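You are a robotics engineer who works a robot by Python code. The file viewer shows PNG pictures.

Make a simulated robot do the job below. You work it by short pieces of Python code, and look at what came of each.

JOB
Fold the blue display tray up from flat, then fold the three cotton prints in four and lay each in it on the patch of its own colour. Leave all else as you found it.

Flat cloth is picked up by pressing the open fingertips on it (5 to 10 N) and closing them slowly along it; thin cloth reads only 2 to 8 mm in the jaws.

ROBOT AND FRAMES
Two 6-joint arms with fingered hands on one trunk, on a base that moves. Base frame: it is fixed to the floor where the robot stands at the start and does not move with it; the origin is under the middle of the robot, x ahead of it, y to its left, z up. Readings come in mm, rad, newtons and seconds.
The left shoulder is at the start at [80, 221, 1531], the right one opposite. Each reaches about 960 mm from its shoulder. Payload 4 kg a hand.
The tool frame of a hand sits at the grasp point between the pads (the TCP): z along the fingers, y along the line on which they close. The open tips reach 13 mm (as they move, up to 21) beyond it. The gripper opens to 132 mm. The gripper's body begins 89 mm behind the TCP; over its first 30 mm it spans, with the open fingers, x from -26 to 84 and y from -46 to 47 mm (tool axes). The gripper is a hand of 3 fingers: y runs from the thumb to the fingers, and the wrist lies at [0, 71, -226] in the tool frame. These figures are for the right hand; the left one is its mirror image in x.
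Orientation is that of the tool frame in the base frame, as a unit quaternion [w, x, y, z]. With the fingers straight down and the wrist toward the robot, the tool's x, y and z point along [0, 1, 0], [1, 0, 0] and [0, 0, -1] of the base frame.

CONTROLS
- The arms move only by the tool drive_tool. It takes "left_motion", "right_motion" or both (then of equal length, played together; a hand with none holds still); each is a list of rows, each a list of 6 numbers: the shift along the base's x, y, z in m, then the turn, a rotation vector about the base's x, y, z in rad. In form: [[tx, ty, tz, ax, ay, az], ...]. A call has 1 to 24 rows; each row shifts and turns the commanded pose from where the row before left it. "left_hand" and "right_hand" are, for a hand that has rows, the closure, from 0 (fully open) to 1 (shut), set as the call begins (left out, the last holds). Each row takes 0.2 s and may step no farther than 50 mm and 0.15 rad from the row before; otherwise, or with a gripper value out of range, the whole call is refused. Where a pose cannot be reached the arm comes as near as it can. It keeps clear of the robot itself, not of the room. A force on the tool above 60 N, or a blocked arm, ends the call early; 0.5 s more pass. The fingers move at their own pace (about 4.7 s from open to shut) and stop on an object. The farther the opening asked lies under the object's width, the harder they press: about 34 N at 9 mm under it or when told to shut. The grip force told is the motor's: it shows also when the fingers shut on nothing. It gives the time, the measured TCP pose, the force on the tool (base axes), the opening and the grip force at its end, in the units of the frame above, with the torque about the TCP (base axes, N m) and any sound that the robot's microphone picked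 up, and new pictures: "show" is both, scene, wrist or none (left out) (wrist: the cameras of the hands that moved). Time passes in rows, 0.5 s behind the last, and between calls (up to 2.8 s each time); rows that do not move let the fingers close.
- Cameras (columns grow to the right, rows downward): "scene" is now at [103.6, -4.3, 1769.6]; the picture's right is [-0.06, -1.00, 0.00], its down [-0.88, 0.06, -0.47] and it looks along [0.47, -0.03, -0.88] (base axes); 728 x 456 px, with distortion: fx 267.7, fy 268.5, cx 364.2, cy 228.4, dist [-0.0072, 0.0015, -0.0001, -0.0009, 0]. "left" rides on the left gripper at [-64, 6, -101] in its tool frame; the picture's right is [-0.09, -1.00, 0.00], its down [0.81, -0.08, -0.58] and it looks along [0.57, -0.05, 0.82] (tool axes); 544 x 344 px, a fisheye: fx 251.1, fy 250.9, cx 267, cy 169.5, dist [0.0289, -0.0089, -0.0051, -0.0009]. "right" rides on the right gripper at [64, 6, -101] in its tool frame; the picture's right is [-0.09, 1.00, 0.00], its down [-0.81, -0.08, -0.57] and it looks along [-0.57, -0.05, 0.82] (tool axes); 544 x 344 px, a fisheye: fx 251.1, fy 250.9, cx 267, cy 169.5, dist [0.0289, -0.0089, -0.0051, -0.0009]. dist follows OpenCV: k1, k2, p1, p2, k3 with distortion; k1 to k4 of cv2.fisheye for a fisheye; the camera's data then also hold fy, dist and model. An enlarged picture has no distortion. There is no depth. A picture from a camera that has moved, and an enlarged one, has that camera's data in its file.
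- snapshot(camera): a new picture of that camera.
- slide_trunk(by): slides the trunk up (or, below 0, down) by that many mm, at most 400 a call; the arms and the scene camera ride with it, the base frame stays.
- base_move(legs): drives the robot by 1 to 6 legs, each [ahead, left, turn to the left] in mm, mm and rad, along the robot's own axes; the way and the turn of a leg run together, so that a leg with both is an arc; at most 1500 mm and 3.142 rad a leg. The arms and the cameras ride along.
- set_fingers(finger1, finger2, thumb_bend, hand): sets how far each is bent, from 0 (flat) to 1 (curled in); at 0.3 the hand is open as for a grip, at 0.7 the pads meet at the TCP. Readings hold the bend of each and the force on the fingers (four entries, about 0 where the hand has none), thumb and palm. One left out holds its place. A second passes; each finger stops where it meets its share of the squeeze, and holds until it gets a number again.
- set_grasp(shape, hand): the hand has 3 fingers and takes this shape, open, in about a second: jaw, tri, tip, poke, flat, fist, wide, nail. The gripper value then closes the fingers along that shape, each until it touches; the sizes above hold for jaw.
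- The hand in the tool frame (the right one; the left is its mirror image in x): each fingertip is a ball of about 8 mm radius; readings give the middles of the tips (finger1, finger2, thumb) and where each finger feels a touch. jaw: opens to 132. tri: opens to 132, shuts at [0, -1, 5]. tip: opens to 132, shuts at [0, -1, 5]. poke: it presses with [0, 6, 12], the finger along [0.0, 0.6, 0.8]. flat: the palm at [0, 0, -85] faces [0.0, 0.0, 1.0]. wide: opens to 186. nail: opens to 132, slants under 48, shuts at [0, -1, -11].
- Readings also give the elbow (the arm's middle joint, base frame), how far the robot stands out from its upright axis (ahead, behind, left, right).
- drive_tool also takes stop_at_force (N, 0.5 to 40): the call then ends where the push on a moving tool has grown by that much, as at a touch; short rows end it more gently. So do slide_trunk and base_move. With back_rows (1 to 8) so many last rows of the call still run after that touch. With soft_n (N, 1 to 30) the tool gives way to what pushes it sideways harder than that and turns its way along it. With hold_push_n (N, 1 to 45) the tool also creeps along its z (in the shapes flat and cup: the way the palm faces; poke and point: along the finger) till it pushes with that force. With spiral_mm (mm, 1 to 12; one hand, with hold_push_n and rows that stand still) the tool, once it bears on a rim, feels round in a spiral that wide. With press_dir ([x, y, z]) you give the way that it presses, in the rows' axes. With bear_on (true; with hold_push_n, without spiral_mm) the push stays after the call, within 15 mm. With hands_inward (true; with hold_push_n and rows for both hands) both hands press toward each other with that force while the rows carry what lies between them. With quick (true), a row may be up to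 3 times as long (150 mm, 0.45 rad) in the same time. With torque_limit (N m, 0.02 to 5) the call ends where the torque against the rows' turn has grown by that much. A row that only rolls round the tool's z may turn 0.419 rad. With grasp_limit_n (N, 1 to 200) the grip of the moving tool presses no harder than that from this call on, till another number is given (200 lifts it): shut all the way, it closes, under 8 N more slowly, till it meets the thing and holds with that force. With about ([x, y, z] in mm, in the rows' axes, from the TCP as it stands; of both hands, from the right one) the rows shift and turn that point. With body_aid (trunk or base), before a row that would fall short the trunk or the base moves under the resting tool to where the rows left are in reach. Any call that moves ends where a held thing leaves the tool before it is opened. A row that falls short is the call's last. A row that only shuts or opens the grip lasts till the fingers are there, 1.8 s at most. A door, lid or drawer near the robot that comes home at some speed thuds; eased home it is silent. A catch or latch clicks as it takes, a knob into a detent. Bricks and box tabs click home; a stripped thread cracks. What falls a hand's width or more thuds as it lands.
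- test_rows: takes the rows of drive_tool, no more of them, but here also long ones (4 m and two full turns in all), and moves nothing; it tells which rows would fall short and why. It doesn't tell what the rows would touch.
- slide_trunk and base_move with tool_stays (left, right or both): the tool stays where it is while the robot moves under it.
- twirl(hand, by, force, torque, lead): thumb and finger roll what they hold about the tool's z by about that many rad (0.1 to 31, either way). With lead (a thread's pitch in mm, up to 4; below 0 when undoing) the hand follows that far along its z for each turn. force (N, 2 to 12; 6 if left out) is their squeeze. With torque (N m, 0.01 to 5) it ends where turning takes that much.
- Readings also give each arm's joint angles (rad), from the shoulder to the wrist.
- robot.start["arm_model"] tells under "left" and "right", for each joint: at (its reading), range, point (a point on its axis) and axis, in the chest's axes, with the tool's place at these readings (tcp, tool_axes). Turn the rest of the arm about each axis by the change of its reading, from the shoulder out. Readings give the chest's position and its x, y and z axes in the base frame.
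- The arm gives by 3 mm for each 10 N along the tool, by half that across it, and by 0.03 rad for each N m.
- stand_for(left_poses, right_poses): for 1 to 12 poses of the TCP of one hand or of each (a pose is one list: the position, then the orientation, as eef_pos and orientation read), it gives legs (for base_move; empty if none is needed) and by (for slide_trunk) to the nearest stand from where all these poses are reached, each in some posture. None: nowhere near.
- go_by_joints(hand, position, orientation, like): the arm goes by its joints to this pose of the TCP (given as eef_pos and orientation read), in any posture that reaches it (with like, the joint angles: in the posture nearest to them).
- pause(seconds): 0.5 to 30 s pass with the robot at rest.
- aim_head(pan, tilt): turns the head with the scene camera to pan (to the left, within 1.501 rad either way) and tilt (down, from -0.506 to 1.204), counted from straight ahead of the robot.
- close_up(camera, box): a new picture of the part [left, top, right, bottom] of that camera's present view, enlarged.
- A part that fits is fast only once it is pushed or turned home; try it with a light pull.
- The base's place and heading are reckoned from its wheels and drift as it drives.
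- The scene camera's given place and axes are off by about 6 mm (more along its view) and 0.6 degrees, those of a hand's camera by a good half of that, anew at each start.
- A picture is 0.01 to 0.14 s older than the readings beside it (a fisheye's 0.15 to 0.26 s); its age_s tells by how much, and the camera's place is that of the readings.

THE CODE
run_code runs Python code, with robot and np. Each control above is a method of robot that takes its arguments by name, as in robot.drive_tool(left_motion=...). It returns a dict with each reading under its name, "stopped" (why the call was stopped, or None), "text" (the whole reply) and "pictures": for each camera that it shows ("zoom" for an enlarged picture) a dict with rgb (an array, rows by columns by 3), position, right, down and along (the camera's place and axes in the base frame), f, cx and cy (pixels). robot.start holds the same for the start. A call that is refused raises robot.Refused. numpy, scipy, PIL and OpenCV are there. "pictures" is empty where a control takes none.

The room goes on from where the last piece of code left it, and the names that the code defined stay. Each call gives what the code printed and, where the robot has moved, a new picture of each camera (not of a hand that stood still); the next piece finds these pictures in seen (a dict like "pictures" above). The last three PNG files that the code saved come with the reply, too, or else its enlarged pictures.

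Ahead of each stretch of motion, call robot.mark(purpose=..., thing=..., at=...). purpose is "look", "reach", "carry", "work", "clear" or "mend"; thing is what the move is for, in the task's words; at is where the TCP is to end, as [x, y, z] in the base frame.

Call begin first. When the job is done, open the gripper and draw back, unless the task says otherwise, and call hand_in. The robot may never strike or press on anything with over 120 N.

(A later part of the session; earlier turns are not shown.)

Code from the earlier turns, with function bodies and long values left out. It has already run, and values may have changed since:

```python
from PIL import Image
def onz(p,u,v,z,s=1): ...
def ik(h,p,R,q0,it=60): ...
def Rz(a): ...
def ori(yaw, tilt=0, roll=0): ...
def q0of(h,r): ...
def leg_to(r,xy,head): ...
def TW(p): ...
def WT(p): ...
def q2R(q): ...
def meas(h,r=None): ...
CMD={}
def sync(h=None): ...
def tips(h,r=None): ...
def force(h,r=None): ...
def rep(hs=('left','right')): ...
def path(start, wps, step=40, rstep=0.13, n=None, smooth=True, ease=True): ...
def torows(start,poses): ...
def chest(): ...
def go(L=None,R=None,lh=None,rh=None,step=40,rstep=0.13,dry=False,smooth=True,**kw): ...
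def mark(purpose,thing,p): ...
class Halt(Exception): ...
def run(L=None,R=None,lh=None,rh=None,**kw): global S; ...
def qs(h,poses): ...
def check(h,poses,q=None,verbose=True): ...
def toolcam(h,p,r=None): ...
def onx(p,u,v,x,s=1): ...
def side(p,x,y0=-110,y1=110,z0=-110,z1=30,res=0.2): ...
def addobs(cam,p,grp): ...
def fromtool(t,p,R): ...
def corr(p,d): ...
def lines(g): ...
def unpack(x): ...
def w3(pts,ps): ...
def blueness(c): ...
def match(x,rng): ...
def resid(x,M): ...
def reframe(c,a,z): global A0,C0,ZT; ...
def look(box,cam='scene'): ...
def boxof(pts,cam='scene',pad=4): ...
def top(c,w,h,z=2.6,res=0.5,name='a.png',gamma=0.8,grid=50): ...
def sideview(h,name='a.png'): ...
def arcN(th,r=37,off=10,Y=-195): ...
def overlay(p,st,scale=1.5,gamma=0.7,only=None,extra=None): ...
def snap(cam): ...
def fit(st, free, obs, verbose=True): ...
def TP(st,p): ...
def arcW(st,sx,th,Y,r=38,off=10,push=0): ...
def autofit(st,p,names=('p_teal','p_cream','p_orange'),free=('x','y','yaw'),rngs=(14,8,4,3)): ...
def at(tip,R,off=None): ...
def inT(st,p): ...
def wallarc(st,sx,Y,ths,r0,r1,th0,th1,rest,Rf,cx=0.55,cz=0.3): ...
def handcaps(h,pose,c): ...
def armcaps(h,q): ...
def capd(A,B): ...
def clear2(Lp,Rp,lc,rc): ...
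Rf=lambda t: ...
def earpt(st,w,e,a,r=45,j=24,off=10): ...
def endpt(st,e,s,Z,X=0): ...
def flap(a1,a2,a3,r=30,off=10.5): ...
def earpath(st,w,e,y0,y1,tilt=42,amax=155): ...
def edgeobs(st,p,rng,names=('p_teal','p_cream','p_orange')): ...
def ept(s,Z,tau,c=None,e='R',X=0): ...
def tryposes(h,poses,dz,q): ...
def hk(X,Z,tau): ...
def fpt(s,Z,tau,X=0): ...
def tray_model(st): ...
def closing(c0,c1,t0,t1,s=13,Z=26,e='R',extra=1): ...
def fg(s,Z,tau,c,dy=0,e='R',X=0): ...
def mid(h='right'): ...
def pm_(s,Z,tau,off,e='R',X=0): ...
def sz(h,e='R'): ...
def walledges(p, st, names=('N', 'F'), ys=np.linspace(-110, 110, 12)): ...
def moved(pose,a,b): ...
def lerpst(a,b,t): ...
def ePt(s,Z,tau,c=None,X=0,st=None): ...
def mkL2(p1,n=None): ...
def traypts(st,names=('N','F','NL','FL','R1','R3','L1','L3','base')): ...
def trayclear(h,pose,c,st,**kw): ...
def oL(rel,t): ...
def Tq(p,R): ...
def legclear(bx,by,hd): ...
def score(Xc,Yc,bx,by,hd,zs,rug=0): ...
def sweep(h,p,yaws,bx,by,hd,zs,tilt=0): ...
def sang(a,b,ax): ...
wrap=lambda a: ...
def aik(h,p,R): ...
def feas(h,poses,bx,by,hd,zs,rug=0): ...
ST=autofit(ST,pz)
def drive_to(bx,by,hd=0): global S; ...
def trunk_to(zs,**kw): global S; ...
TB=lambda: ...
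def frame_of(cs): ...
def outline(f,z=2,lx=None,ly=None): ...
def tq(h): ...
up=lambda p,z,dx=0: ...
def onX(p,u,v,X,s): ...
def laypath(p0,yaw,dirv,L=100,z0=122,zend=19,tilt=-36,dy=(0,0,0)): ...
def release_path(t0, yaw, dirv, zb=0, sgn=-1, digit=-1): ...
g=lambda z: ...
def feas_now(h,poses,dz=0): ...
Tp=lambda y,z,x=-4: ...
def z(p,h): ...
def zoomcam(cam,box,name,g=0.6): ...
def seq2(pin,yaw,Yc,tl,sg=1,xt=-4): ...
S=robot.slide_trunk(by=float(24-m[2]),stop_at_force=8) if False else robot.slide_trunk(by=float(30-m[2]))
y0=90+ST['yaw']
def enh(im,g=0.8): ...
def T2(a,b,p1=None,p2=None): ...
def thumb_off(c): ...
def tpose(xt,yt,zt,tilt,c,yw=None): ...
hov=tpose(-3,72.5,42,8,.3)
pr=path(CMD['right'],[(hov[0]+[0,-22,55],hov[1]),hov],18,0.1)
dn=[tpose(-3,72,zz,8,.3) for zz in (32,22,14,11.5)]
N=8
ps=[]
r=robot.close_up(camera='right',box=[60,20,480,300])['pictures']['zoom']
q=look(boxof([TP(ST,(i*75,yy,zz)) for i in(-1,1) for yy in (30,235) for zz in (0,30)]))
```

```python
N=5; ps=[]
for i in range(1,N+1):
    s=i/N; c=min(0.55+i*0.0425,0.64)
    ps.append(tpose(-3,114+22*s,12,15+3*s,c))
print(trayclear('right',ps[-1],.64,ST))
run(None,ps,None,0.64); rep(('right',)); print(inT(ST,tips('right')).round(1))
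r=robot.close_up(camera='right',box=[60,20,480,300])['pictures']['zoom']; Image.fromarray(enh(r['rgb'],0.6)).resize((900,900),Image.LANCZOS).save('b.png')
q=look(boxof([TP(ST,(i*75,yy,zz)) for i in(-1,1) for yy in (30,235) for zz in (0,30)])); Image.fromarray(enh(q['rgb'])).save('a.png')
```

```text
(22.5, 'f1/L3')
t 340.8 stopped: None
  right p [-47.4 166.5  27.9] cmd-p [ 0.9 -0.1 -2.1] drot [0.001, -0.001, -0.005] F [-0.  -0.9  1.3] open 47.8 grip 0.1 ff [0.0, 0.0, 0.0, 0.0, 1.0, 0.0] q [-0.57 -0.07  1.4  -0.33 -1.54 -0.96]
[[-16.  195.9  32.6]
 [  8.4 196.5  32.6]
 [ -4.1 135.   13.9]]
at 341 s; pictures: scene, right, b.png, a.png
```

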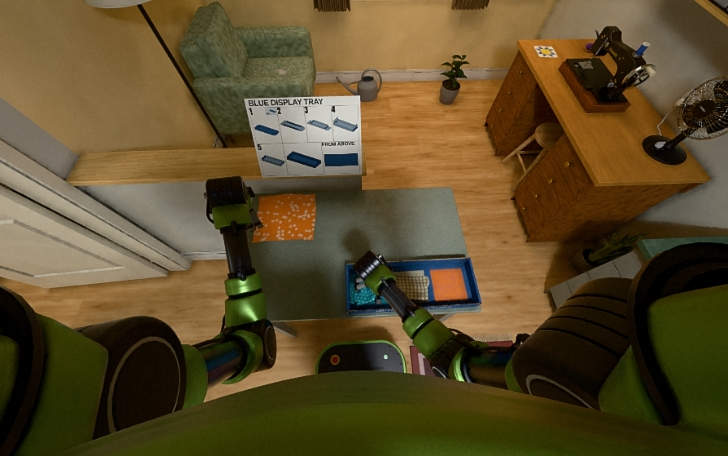

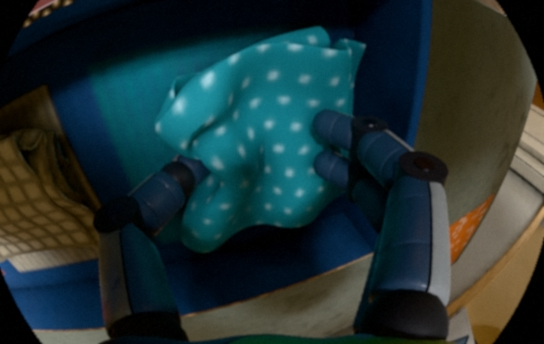

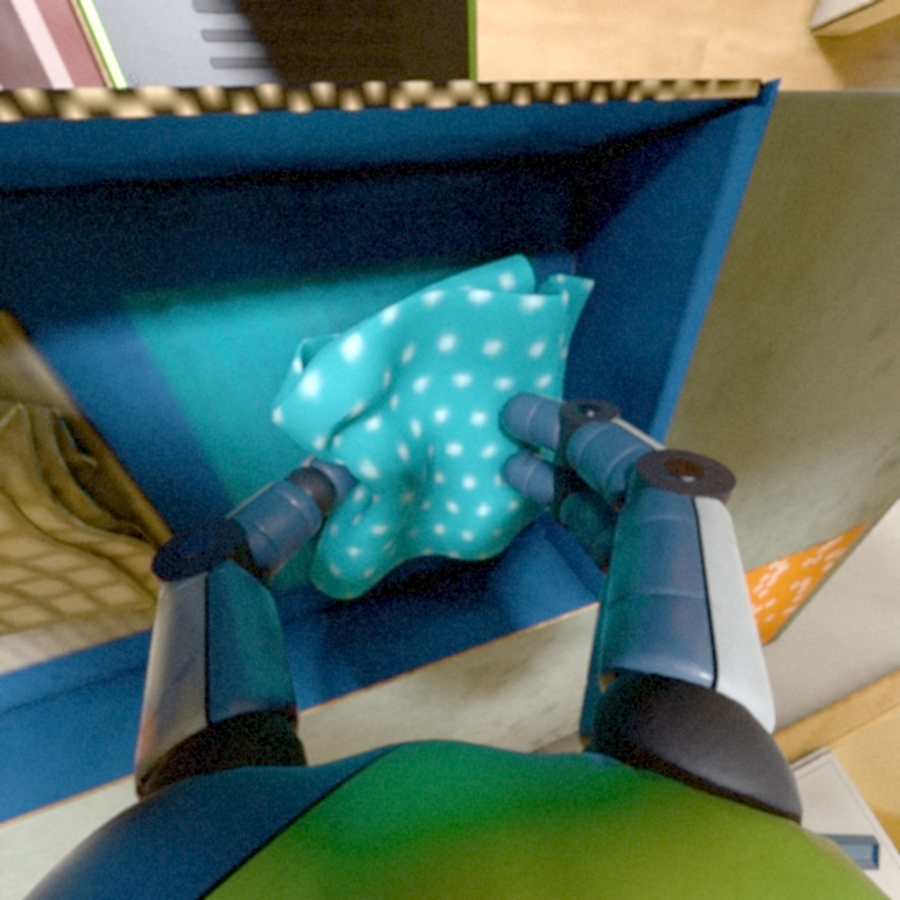

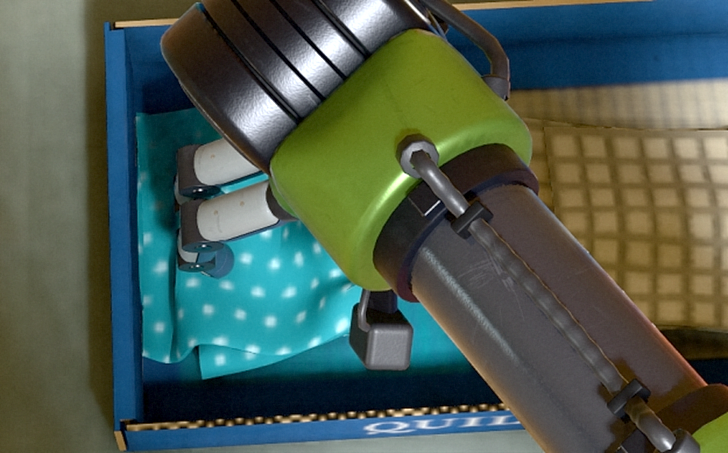

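```python
def fpose(xt,yt,zt,tilt,c,yw=None): return at(TP(ST,(xt,yt,zt)),ori(y0 if yw is None else yw,tilt),np.array([0,74.5-66*c,5.0]))
K=[(195,30.5,14),(187,29.5,11),(177,28.5,8),(166,27.5,4),(155,27,0),(144,26.5,-4),(134,26.5,-7)]
ps=[fpose(-3,yy,zz,t,.64) for yy,zz,t in K]
print([trayclear('right',p_,.64,ST) for p_ in ps[:3]], feas_now('right',ps)[:,4].round(2))
mark('mend','teal print',ps[-1][0])
run(None,ps); rep(('right',)); print(inT(ST,tips('right')).round(1))
def pics(box=[60,20,480,300],yr=(30,235)):
    global r,q
    r=robot.close_up(camera='right',box=box)['pictures']['zoom']; Image.fromarray(enh(r['rgb'],0.6)).resize((900,900),Image.LANCZOS).save('b.png')
    q=look(boxof([TP(ST,(i*75,yy,zz)) for i in(-1,1) for yy in yr for zz in (0,30)])); Image.fromarray(enh(q['rgb'])).save('a.png')
pics()
```

```text
[(23.3, 'f1/L3'), (29.3, 'f1/L3'), (36.9, 'f1/L3')] [-1.59 -1.62 -1.65 -1.69 -1.73 -1.77 -1.8 ]
t 342.8 stopped: None
  right p [-47.1 103.9  37.6] cmd-p [ 0.7 -0.4 -2.2] drot [-0.004, 0.0, -0.006] F [-0.1  0.7 -0.6] open 47.0 grip 0.1 ff [0.0, 0.1, 0.1, 0.0, 0.1, 0.0] q [-0.65 -0.01  1.29 -0.64 -1.81 -0.91]
[[-15.9 132.5  29.1]
 [  8.8 134.5  28. ]
 [ -3.9  69.3  37.7]]
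at 343 s; pictures: scene, right, b.png, a.png
```

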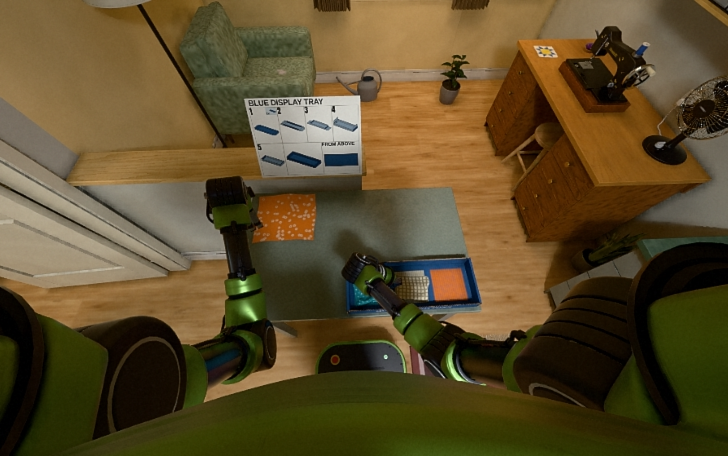

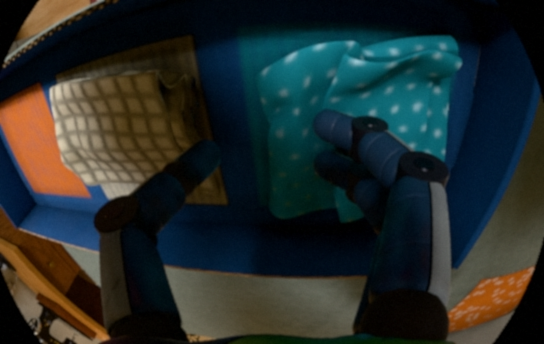

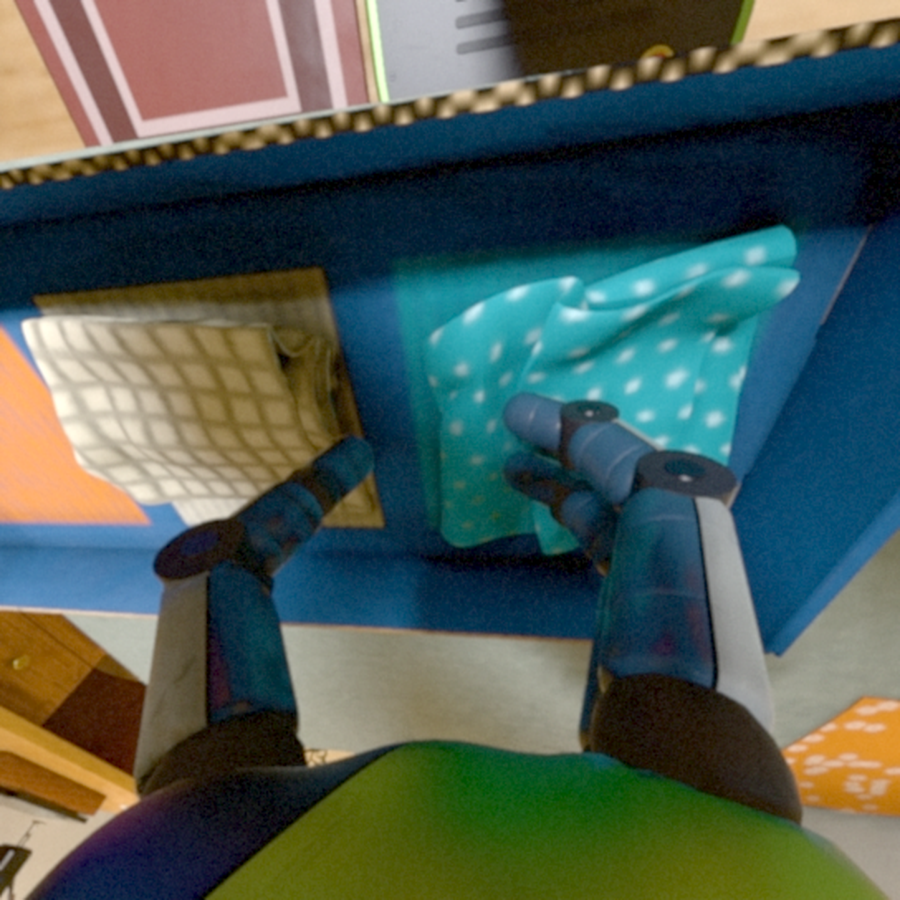

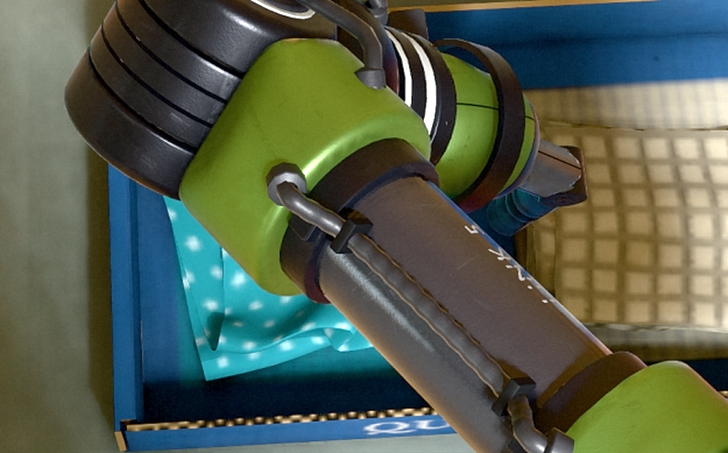

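```python
c0=CMD['right'][0].copy()
W=[(c0+[0,-4,25],ori(y0,-5)),(c0+[0,-35,70],ori(y0,6)),(c0+[0,-75,100],ori(y0,14))]
pr=path(CMD['right'],W,30,0.12); print(len(pr),feas_now('right',pr)[:,4].round(2))
mark('clear','teal print',pr[-1][0])
run(None,pr); rep(('right',))
pics([230,10,470,200],(60,235)); Image.fromarray(enh(q['rgb'])).resize((1456,912),Image.LANCZOS).save('a.png')
```

```text
6 [-1.82 -1.83 -1.8  -1.77 -1.73 -1.72]
t 344.4 stopped: None
  right p [-46.6  28.5 137.1] cmd-p [ 0.3  0.1 -1.7] drot [-0.0, 0.001, -0.006] F [0.6 0.1 0. ] open 47.0 grip 0.0 ff [0.0, 0.1, 0.0, 0.1, 0.0, 0.1] q [-0.2  -0.25  1.89 -0.45 -1.72 -1.42]
at 344 s; pictures: scene, right, b.png, a.png
```

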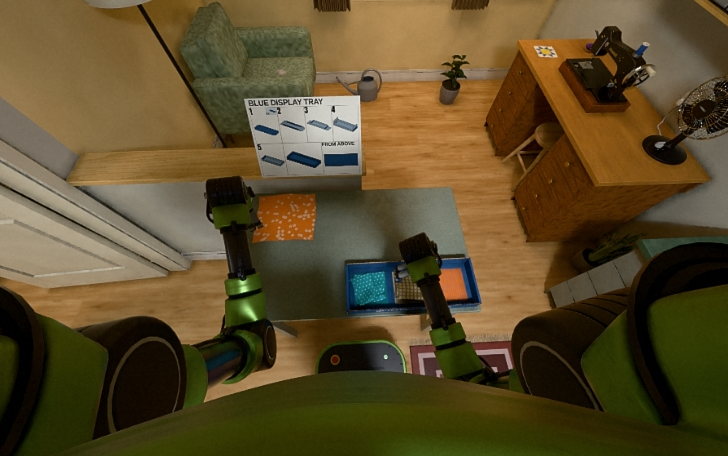

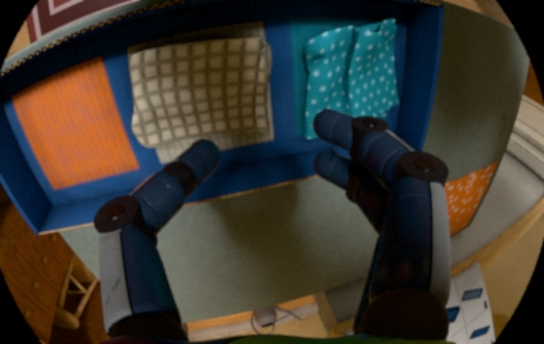

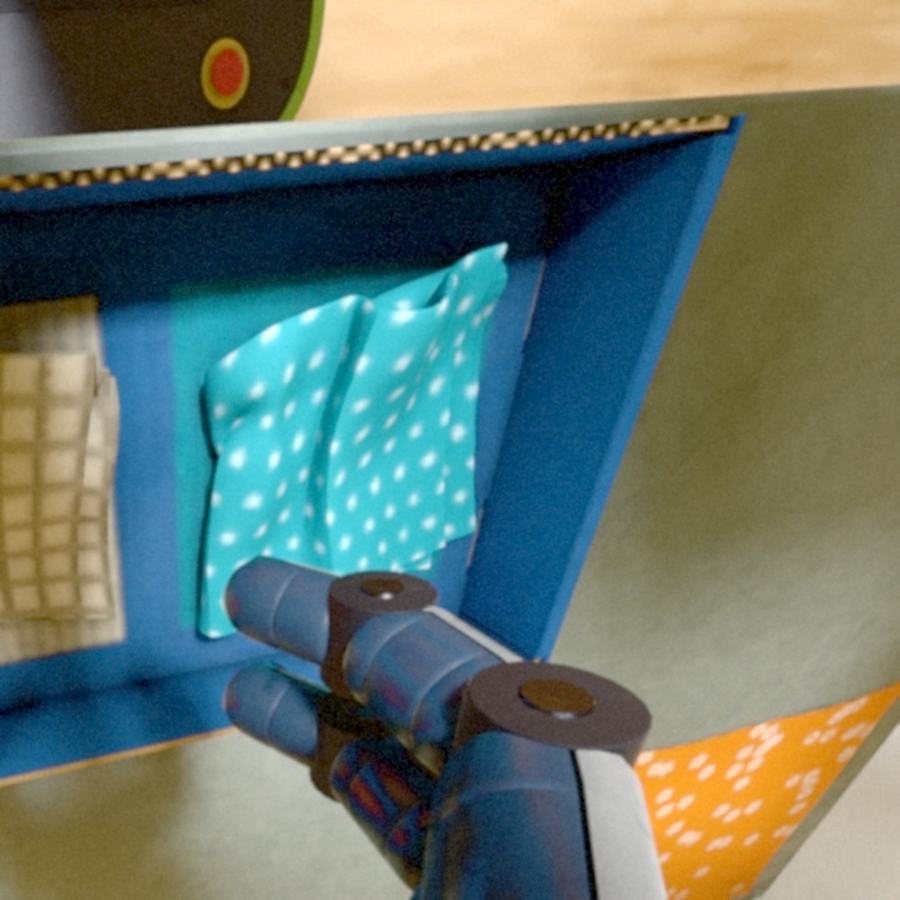

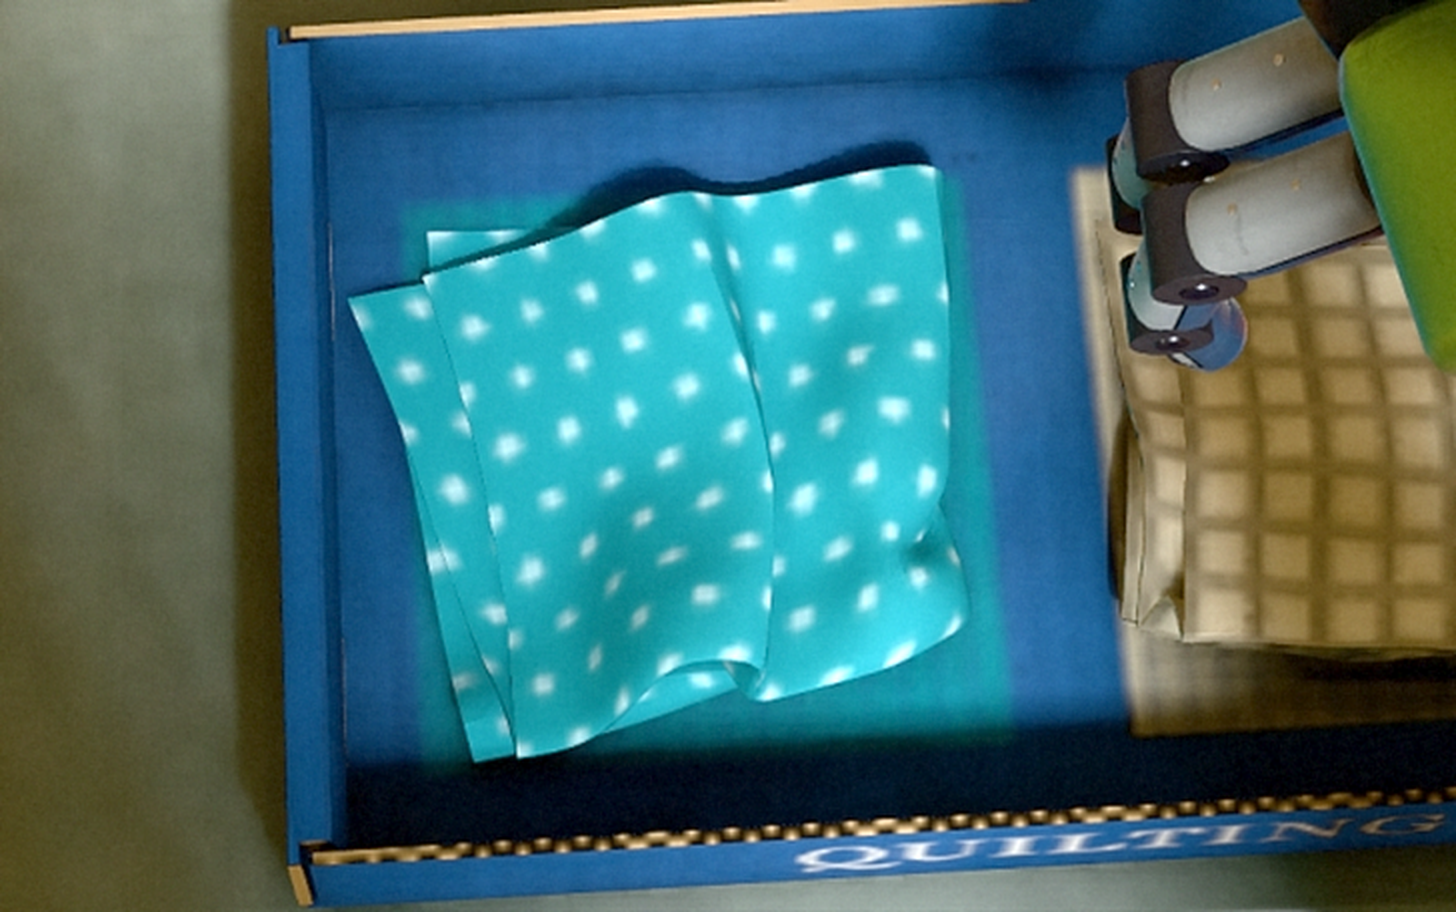

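```python
for nm,a,b in [('top near corner',(517,757),(503,243)),('outer far',(423,275),(446,545)),('inner far',(349,298),(475,531)),('bottom far',(428,232),(431,567)),
               ('fold far',(935,168),(207,636)),('fold near',(965,615),(207,378)),('valley near',(762,699),(356,295)),('hump near',(738,655),(400,316)),('dent',(941,500),(215,456))]:
    print(nm,T2(a,b))
```

```text
top near corner (array([[-64.7, 193.2,  23. ]]), [0.2, 0.2])
outer far (array([[ 42.8, 209.1,  10.6]]), [0.2, 0.2])
inner far (array([[ 39.9, 225.6,   7.3]]), [0.2, 0.2])
bottom far (array([[ 54.2, 207.7,   6.2]]), [0.0, 0.0])
fold far (array([[59.3, 95. , 18.2]]), [0.2, 0.2])
fold near (array([[-36.7,  96.9,  11.2]]), [1.0, 1.0])
valley near (array([[-55.6, 141.8,  24.1]]), [0.4, 0.4])
hump near (array([[-50. , 147. ,  40.7]]), [0.5, 0.5])
dent (array([[-11.7,  99.7,  12.4]]), [1.4, 1.4])
at 344 s; pictures: none, as the robot has not moved
```

```python
tgt=TP(ST,(-17,148.5,0))
W=[(z(tgt+[4,-45,0],105),ori(y0,8)),(z(tgt,62),ori(y0,2)),(z(tgt,30),ori(y0,1))]
pr=path(CMD['right'],W,30,0.12); print(len(pr),feas_now('right',pr)[:,4].round(2),trayclear('right',(z(tgt,20),ori(y0,1)),.68,ST))
mark('mend','teal print',z(tgt,22))
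run(None,pr,None,0.68)
run(None,[CMD['right']]*4,hold_push_n=3); rep(('right',)); print(inT(ST,tips('right')).round(1))
pics()
```

```text
7 [-1.74 -1.78 -1.81 -1.84 -1.84 -1.79 -1.75] (22.4, 'f0/L3')
t 347.4 stopped: None
  >> left_mean force: [-0.37, -0.67, -0.15]
  >> right_mean force: [0.09, 0.34, 0.26]
  right p [-61.  149.5  28.9] cmd-p [0. 0. 0.] drot [0.0, 0.0, 0.0] F [-0.  -0.1 -0.2] open 41.3 grip 0.0 ff [0.0, 0.0, 0.1, 0.0, 0.0, 0.0] q [-0.71 -0.01  1.31 -0.51 -1.76 -0.84]
[[-28.9 177.1  25.3]
 [ -5.3 177.3  23.4]
 [-17.3 118.4  24.3]]
at 347 s; pictures: scene, right, b.png, a.png
```

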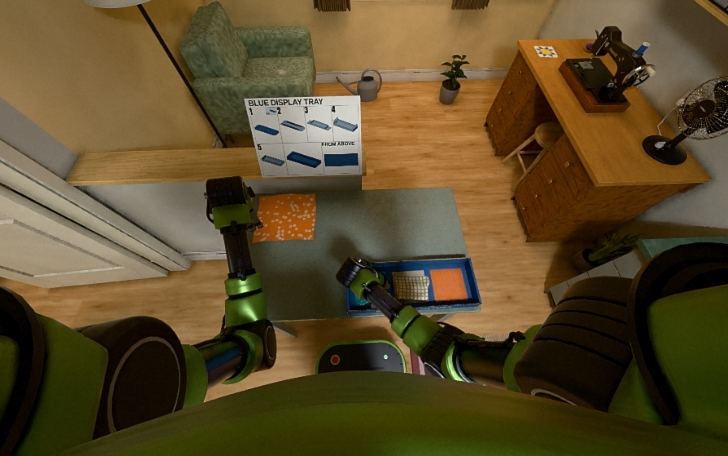

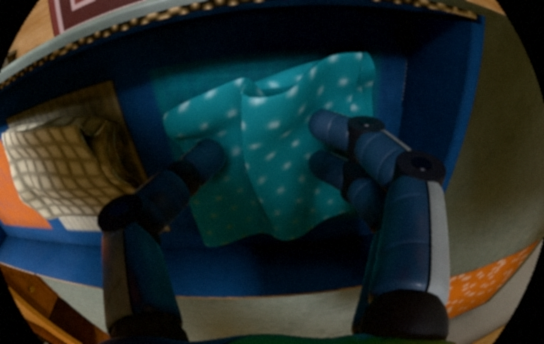

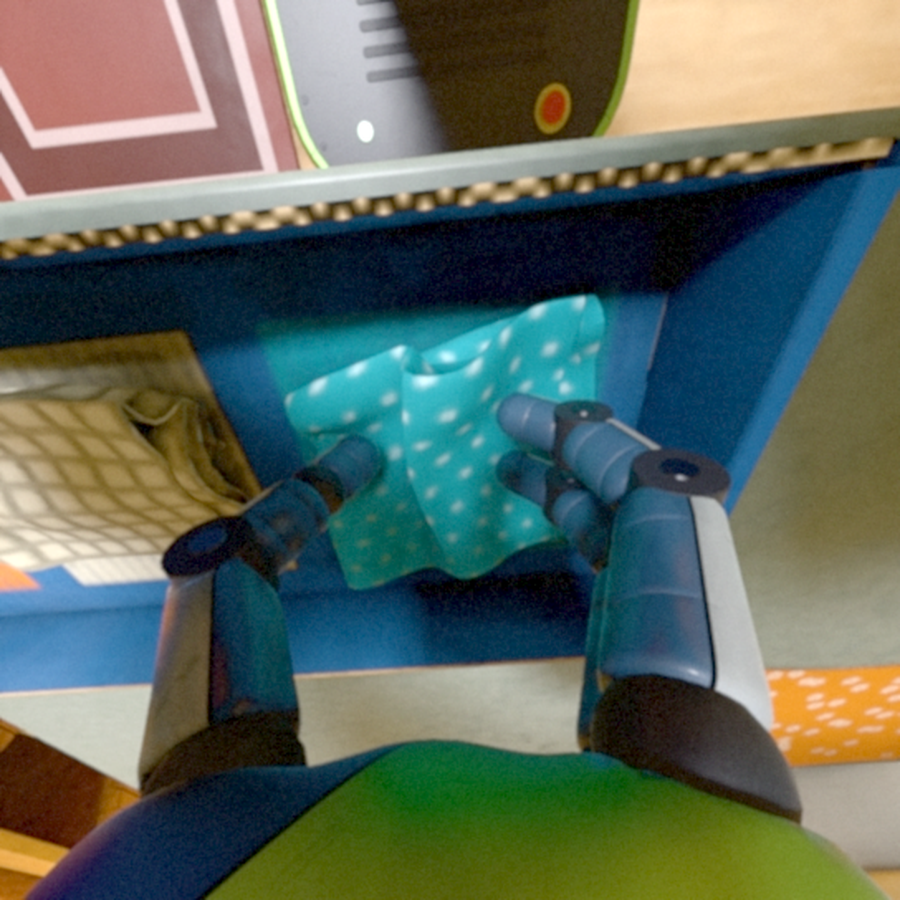

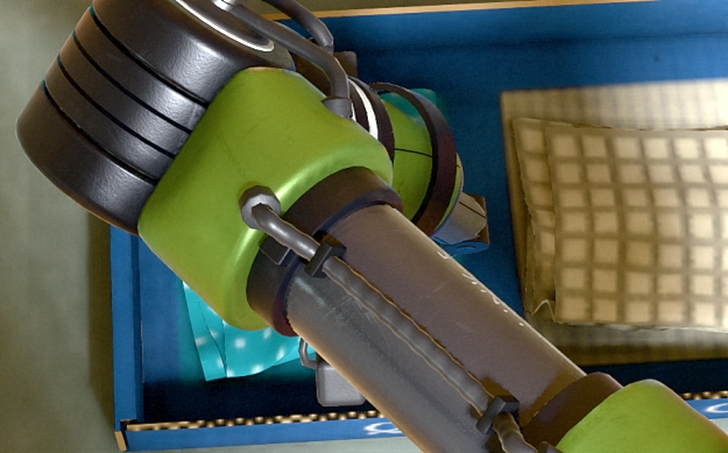

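```python
c0=CMD['right'][0].copy(); R0=CMD['right'][1]
run(None,[(c0+[0,0,-d],R0) for d in (3,6,8,10,12)],stop_at_force=3); rep(('right',)); print(inT(ST,tips('right')).round(1))
```

```text
STOPPED stopped in row 5 (right hand): the force on the tool changed by as much as was asked; the commanded pose now lies on the row's line, as far along as the tool got
t 349.0 stopped: stopped in row 5 (right hand): the force on the tool changed by as much as was asked; the commanded pose now lies on the row's line, as far along as the tool got
  right p [-61.2 149.4  21.3] cmd-p [0. 0. 0.] drot [0.0, 0.0, 0.0] F [ 0.3 -0.6  1.4] open 41.5 grip 0.0 ff [0.1, 0.0, 0.0, 0.0, 0.0, 0.0] q [-0.71  0.    1.27 -0.5  -1.74 -0.83]
[[-29.1 177.   17.7]
 [ -5.3 177.8  17.1]
 [-17.5 118.2  16.7]]
at 349 s; pictures: scene, right
```

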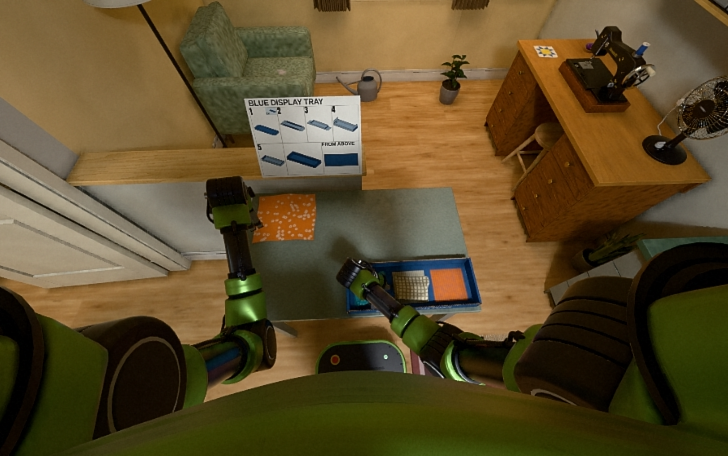

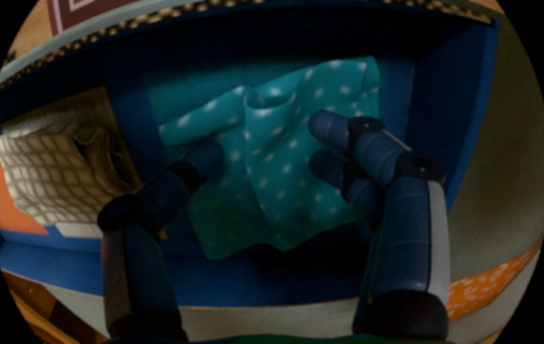

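```python
c0=CMD['right'][0].copy(); R0=CMD['right'][1]
run(None,[(c0+[0,-8*min(1,i/5),-1.0],R0) for i in range(1,7)],None,0.46); rep(('right',)); print(inT(ST,tips('right')).round(1))
pics()
```

```text
t 350.7 stopped: None
  right p [-60.8 142.1  20.6] cmd-p [-0.3 -0.7 -0.3] drot [-0.002, 0.0, 0.0] F [0.9 0.9 1.2] open 42.5 grip 3.8 ff [0.0, 0.0, 0.1, 0.0, 0.0, 0.0] q [-0.69 -0.01  1.29 -0.51 -1.73 -0.84]
[[-29.4 174.7  16. ]
 [ -5.4 168.5  17.7]
 [-17.3 116.9  17.8]]
at 351 s; pictures: scene, right, b.png, a.png
```

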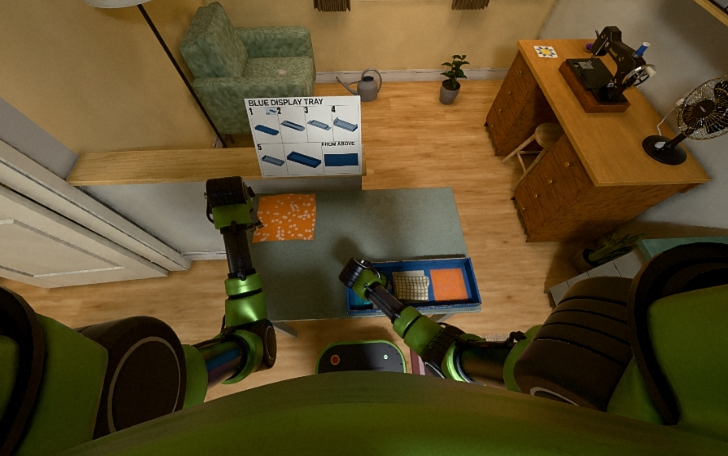

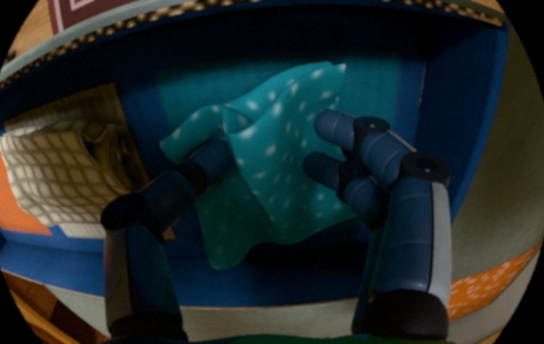

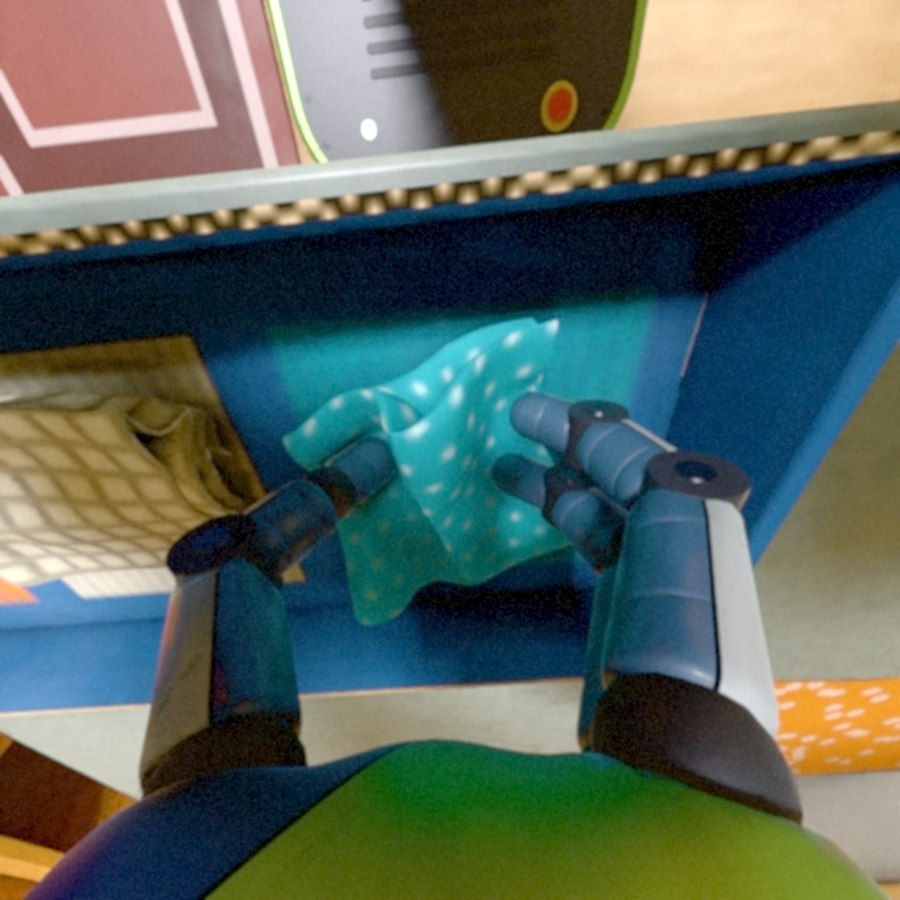

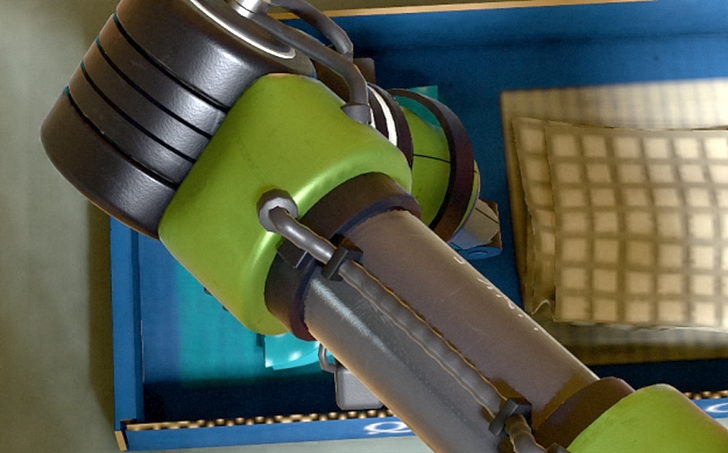

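```python
print(S['text'])
```

```text
clock: 350.7
left_eef_pos: [633.9, 524.4, 1095.4]
left_orientation: [0.0, 0.927, -0.376, 0.0]
left_wrist_force: [-0.6, -0.5, 0.2]
left_ft_torque: [0.06, -0.1, 0.0]
left_opening: 34.1
left_finger_force: 0.0
left_shape: jaw
left_bend: [0.6, 0.59, 0.6]
left_finger forces: [0.2, 0.0, 0.0, 0.0, 0.0, 0.0]
left_fingertips: [[-12.0, 24.5, 5.2], [11.3, 25.3, 5.5], [0.1, -25.9, 3.8]]
left_joint angles: [0.159, 0.086, 0.0, 1.929, -0.182, -1.337, -2.885]
left_elbow: [301.0, 310.0, 1210.0]
right_eef_pos: [593.9, 105.8, 840.6]
right_orientation: [-0.003, -0.183, 0.983, 0.009]
right_wrist_force: [0.5, 1.2, 1.2]
right_ft_torque: [-0.1, 0.14, -0.03]
right_opening: 42.5
right_finger_force: 3.8
right_shape: jaw
right_bend: [0.55, 0.59, 0.59]
right_finger forces: [0.0, 0.0, 0.1, 0.0, 0.0, 0.0]
right_fingertips: [[11.9, 33.5, 5.3], [-12.0, 27.3, 3.4], [0.0, -24.3, 2.3]]
right_joint angles: [-0.695, -0.012, 0.0, 1.286, -0.511, -1.726, -0.843]
right_elbow: [414.0, -109.0, 1205.0]
right joints allow a turn about the tool's z of: [4.014, -1.92]
trunk travel left (down, up): [-833.0, 7.0]
robot x, y, heading: [241.5, 41.6, 0.364]
stands out: [600.0, 290.0, 400.0, 320.0]
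chest position: [246.7, 42.1, 1580.1]
chest axes: [[0.9343, 0.3564, -0.0017], [-0.3564, 0.9343, -0.0006], [0.0013, 0.0012, 1.0]]
head pan, tilt: [-0.065, 1.08]
at 351 s; pictures: none, as the robot has not moved
```

```python
c0=CMD['right'][0].copy()
W=[(c0+[0,0,4],ori(y0,1)),(c0+[0,0,12],ori(y0,1)),(c0+[0,0,26],ori(y0,1))]
W2=[(c0+[3,-8,55],ori(y0,3)),(c0+[8,-55,95],ori(y0,9)),(np.array([-46.6,28.5,137]),ori(y0,14))]
pr=W+path(W[-1],W2,32,0.12); print(len(pr),feas_now('right',pr)[:,4].round(2))
mark('clear','teal print',pr[-1][0])
run(None,pr); rep(('right',))
pics([230,10,470,200],(60,235)); Image.fromarray(enh(q['rgb'])).resize((1456,912),Image.LANCZOS).save('a.png')
```

```text
9 [-1.73 -1.75 -1.79 -1.82 -1.84 -1.82 -1.79 -1.74 -1.72]
t 353.5 stopped: None
  right p [-46.2  28.7 136.8] cmd-p [-0.4 -0.2  0.2] drot [-0.004, 0.001, -0.004] F [-0.4  0.5  0. ] open 71.3 grip 0.0 ff [0.0, 0.1, 0.1, 0.1, 0.0, 0.0] q [-0.2  -0.25  1.89 -0.45 -1.72 -1.43]
at 353 s; pictures: scene, right, b.png, a.png
```

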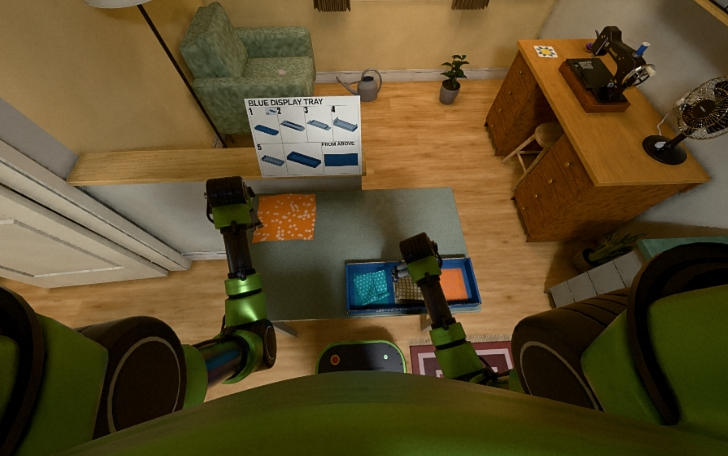

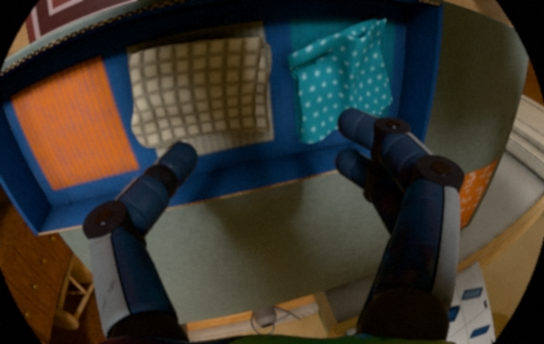

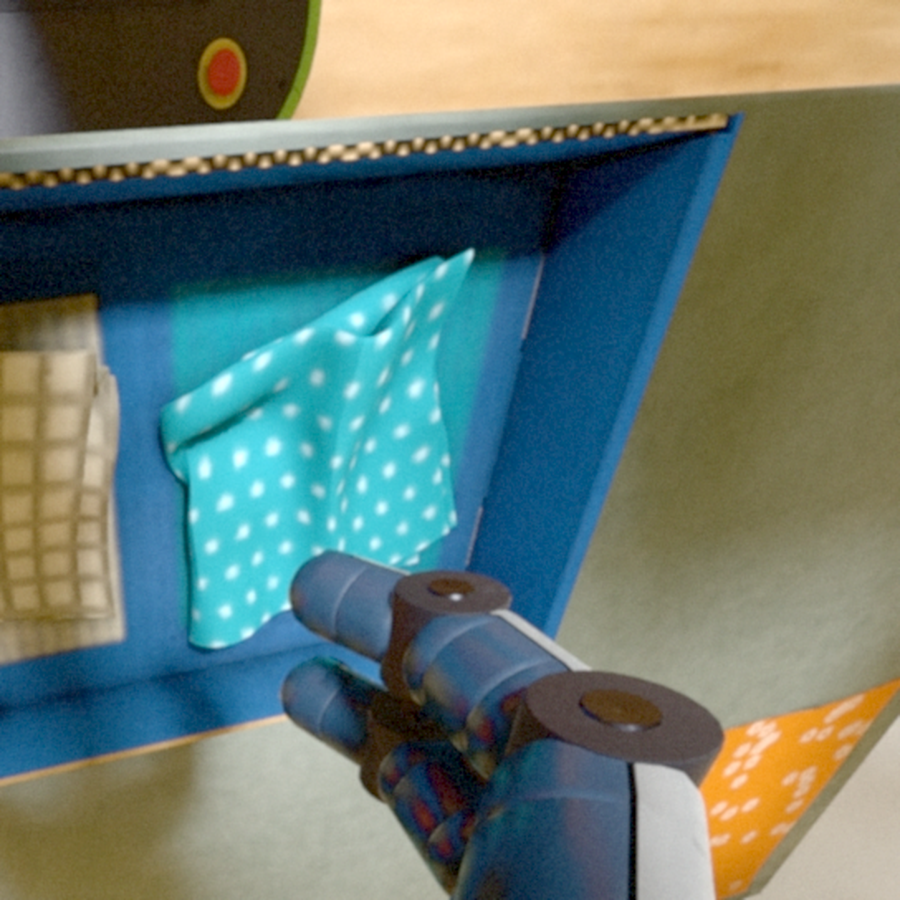

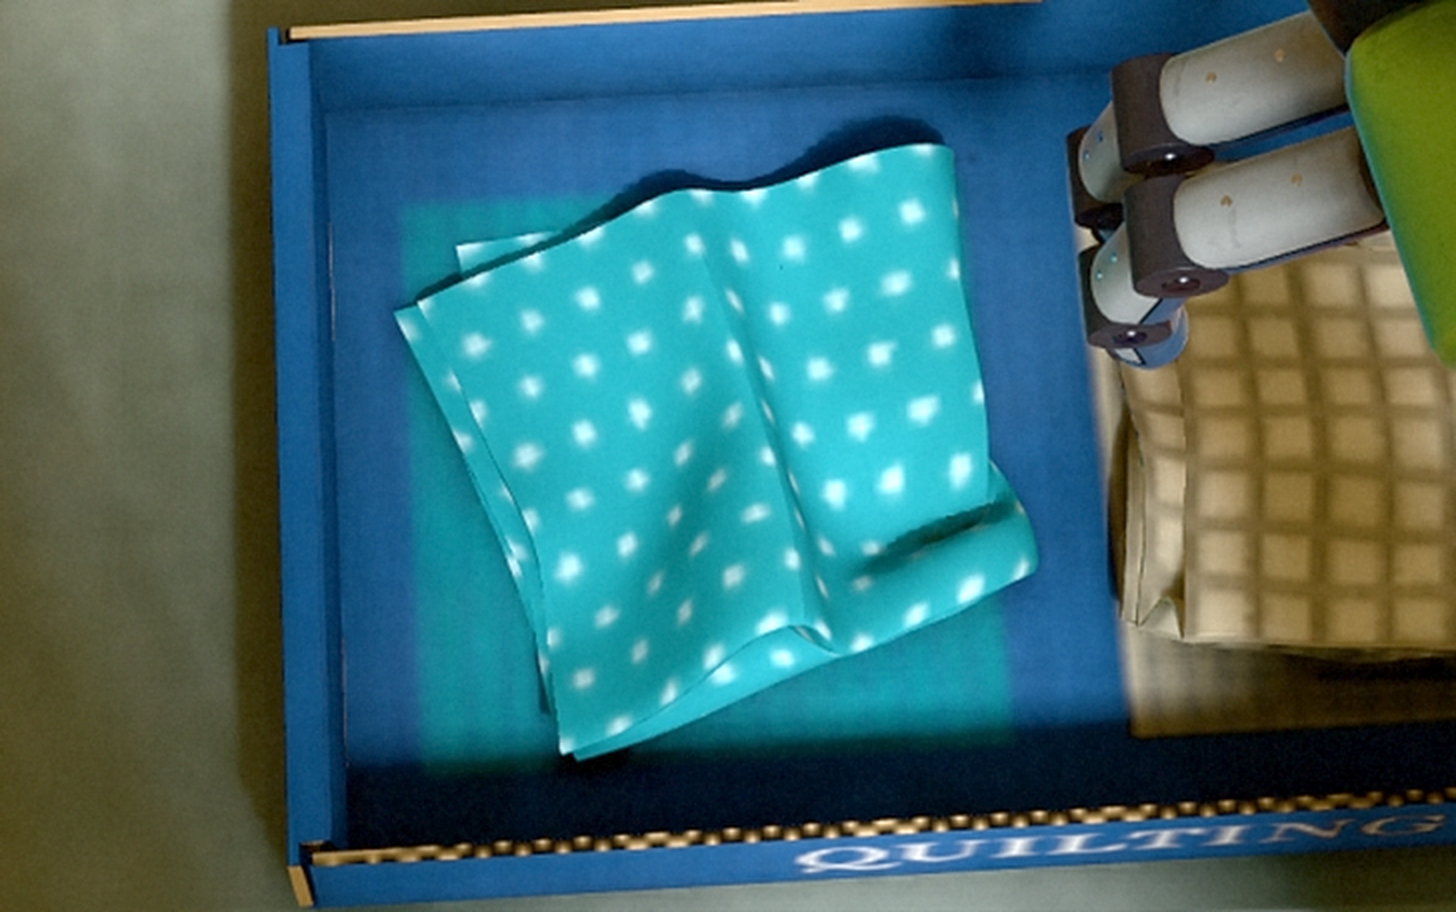

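```python
for nm,a,b in [('top near corner',(561,752),(472,250)),('outer far',(418,299),(458,523)),('bottom far',(457,245),(417,561)),
               ('fold far',(948,146),(197,645)),('fold near',(1035,572),(163,410)),('hump near',(775,622),(345,338)),('ridge',(793,558),(352,389)),('dot',(960,468),(204,466)),('edge dot',(970,588),(224,383))]:
    print(nm,T2(a,b))
print(S['robot x, y, heading'], WT(S['chest position']))
s=snap('scene'); Image.fromarray(s['rgb']).resize((1456,912),Image.LANCZOS).save('a.png')
```

```text
top near corner (array([[-63.6, 184.2,  21.7]]), [0.5, 0.5])
outer far (array([[ 34.5, 210.6,  14.3]]), [1.9, 1.9])
bottom far (array([[ 51.1, 201.5,   5.2]]), [0.1, 0.1])
fold far (array([[64.6, 91.7, 16.2]]), [0.2, 0.2])
fold near (array([[-28.6,  81.3,  12.3]]), [1.1, 1.1])
hump near (array([[-42.6, 138.1,  28.9]]), [1.2, 1.2])
ridge (array([[-31.1, 134.3,  41.4]]), [0.2, 0.2])
dot (array([[-7.4, 95.4, 15. ]]), [0.2, 0.2])
edge dot (array([[-35.9,  96.9,  28. ]]), [0.3, 0.3])
[241.5, 41.6, 0.364] [-408.31  204.6   760.1 ]
at 353 s; pictures: a.png
```

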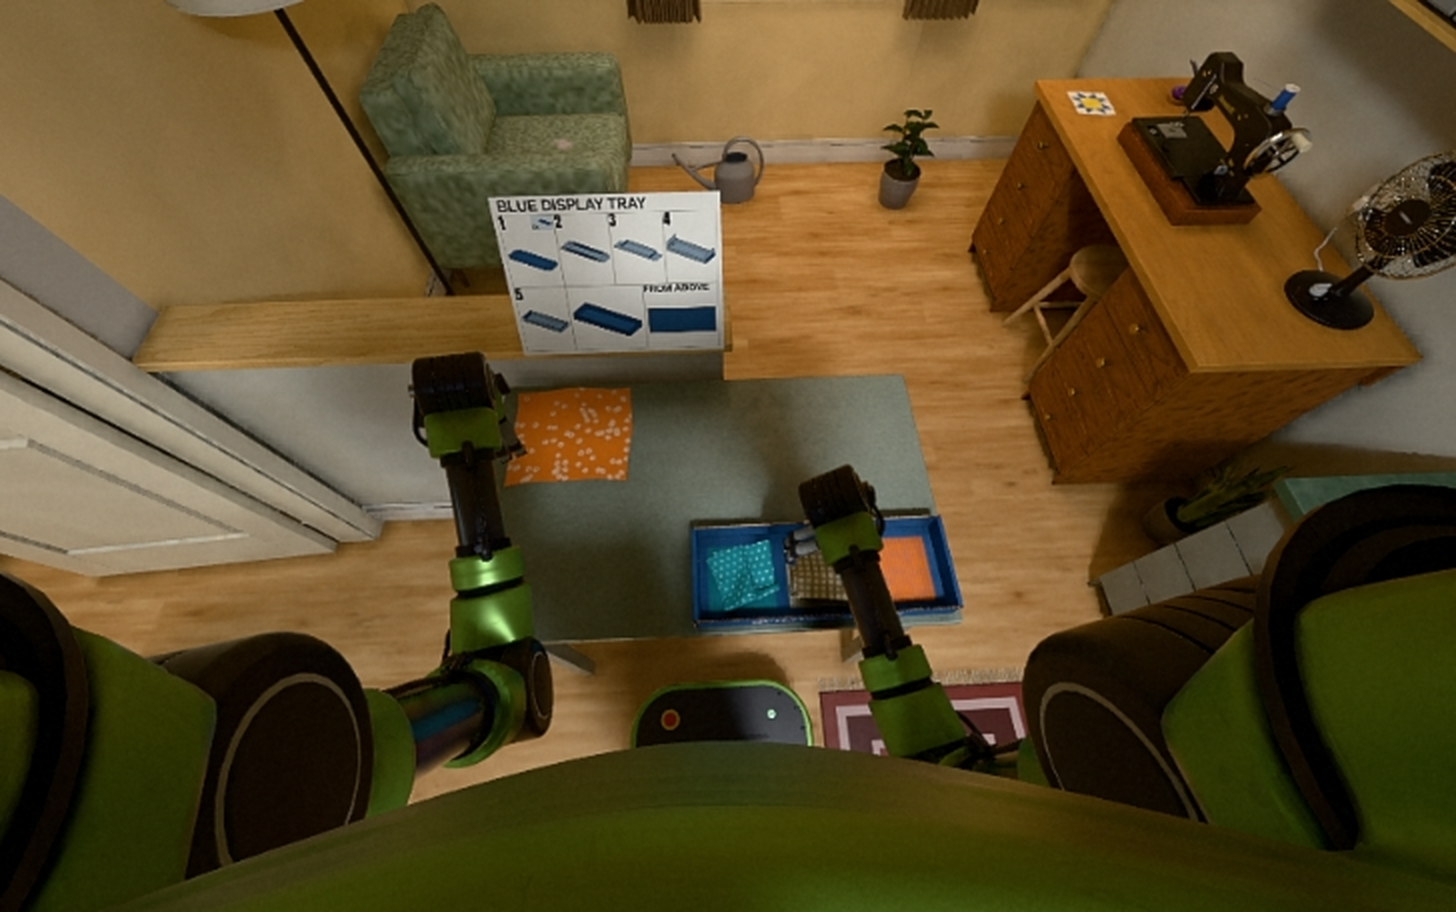

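```python
for uv in [(335,550),(100,577),(0,570),(380,520),(445,520)]:
    print(uv,WT(onz(s,uv[0]/2,uv[1]/2,0)).round(0))
p=top((287,504),360,360,z=1,res=0.5,name='a.png')
l=snap('left'); Image.fromarray(enh(l['rgb'],0.6)).resize((1088,688),Image.LANCZOS).save('c.png')
for uv in [(200,5),(150,40),(120,60),(300,2),(110,100),(60,120)]:
    print('L',uv,WT(onz(l,*uv,0)).round(0))
```

```text
(335, 550) [ 349. 1542. -820.]
(100, 577) [ 289. 2322. -820.]
(0, 570) [ 330. 2678. -820.]
(380, 520) [ 456. 1412. -820.]
(445, 520) [ 445. 1177. -820.]
L (200, 5) [-201.  486. -820.]
L (150, 40) [-357.  234. -820.]
L (120, 60) [-481.   73. -820.]
L (300, 2) [ 182.  713. -820.]
L (110, 100) [-475. -170. -820.]
L (60, 120) [-824. -471. -820.]
at 353 s; pictures: a.png, c.png
```

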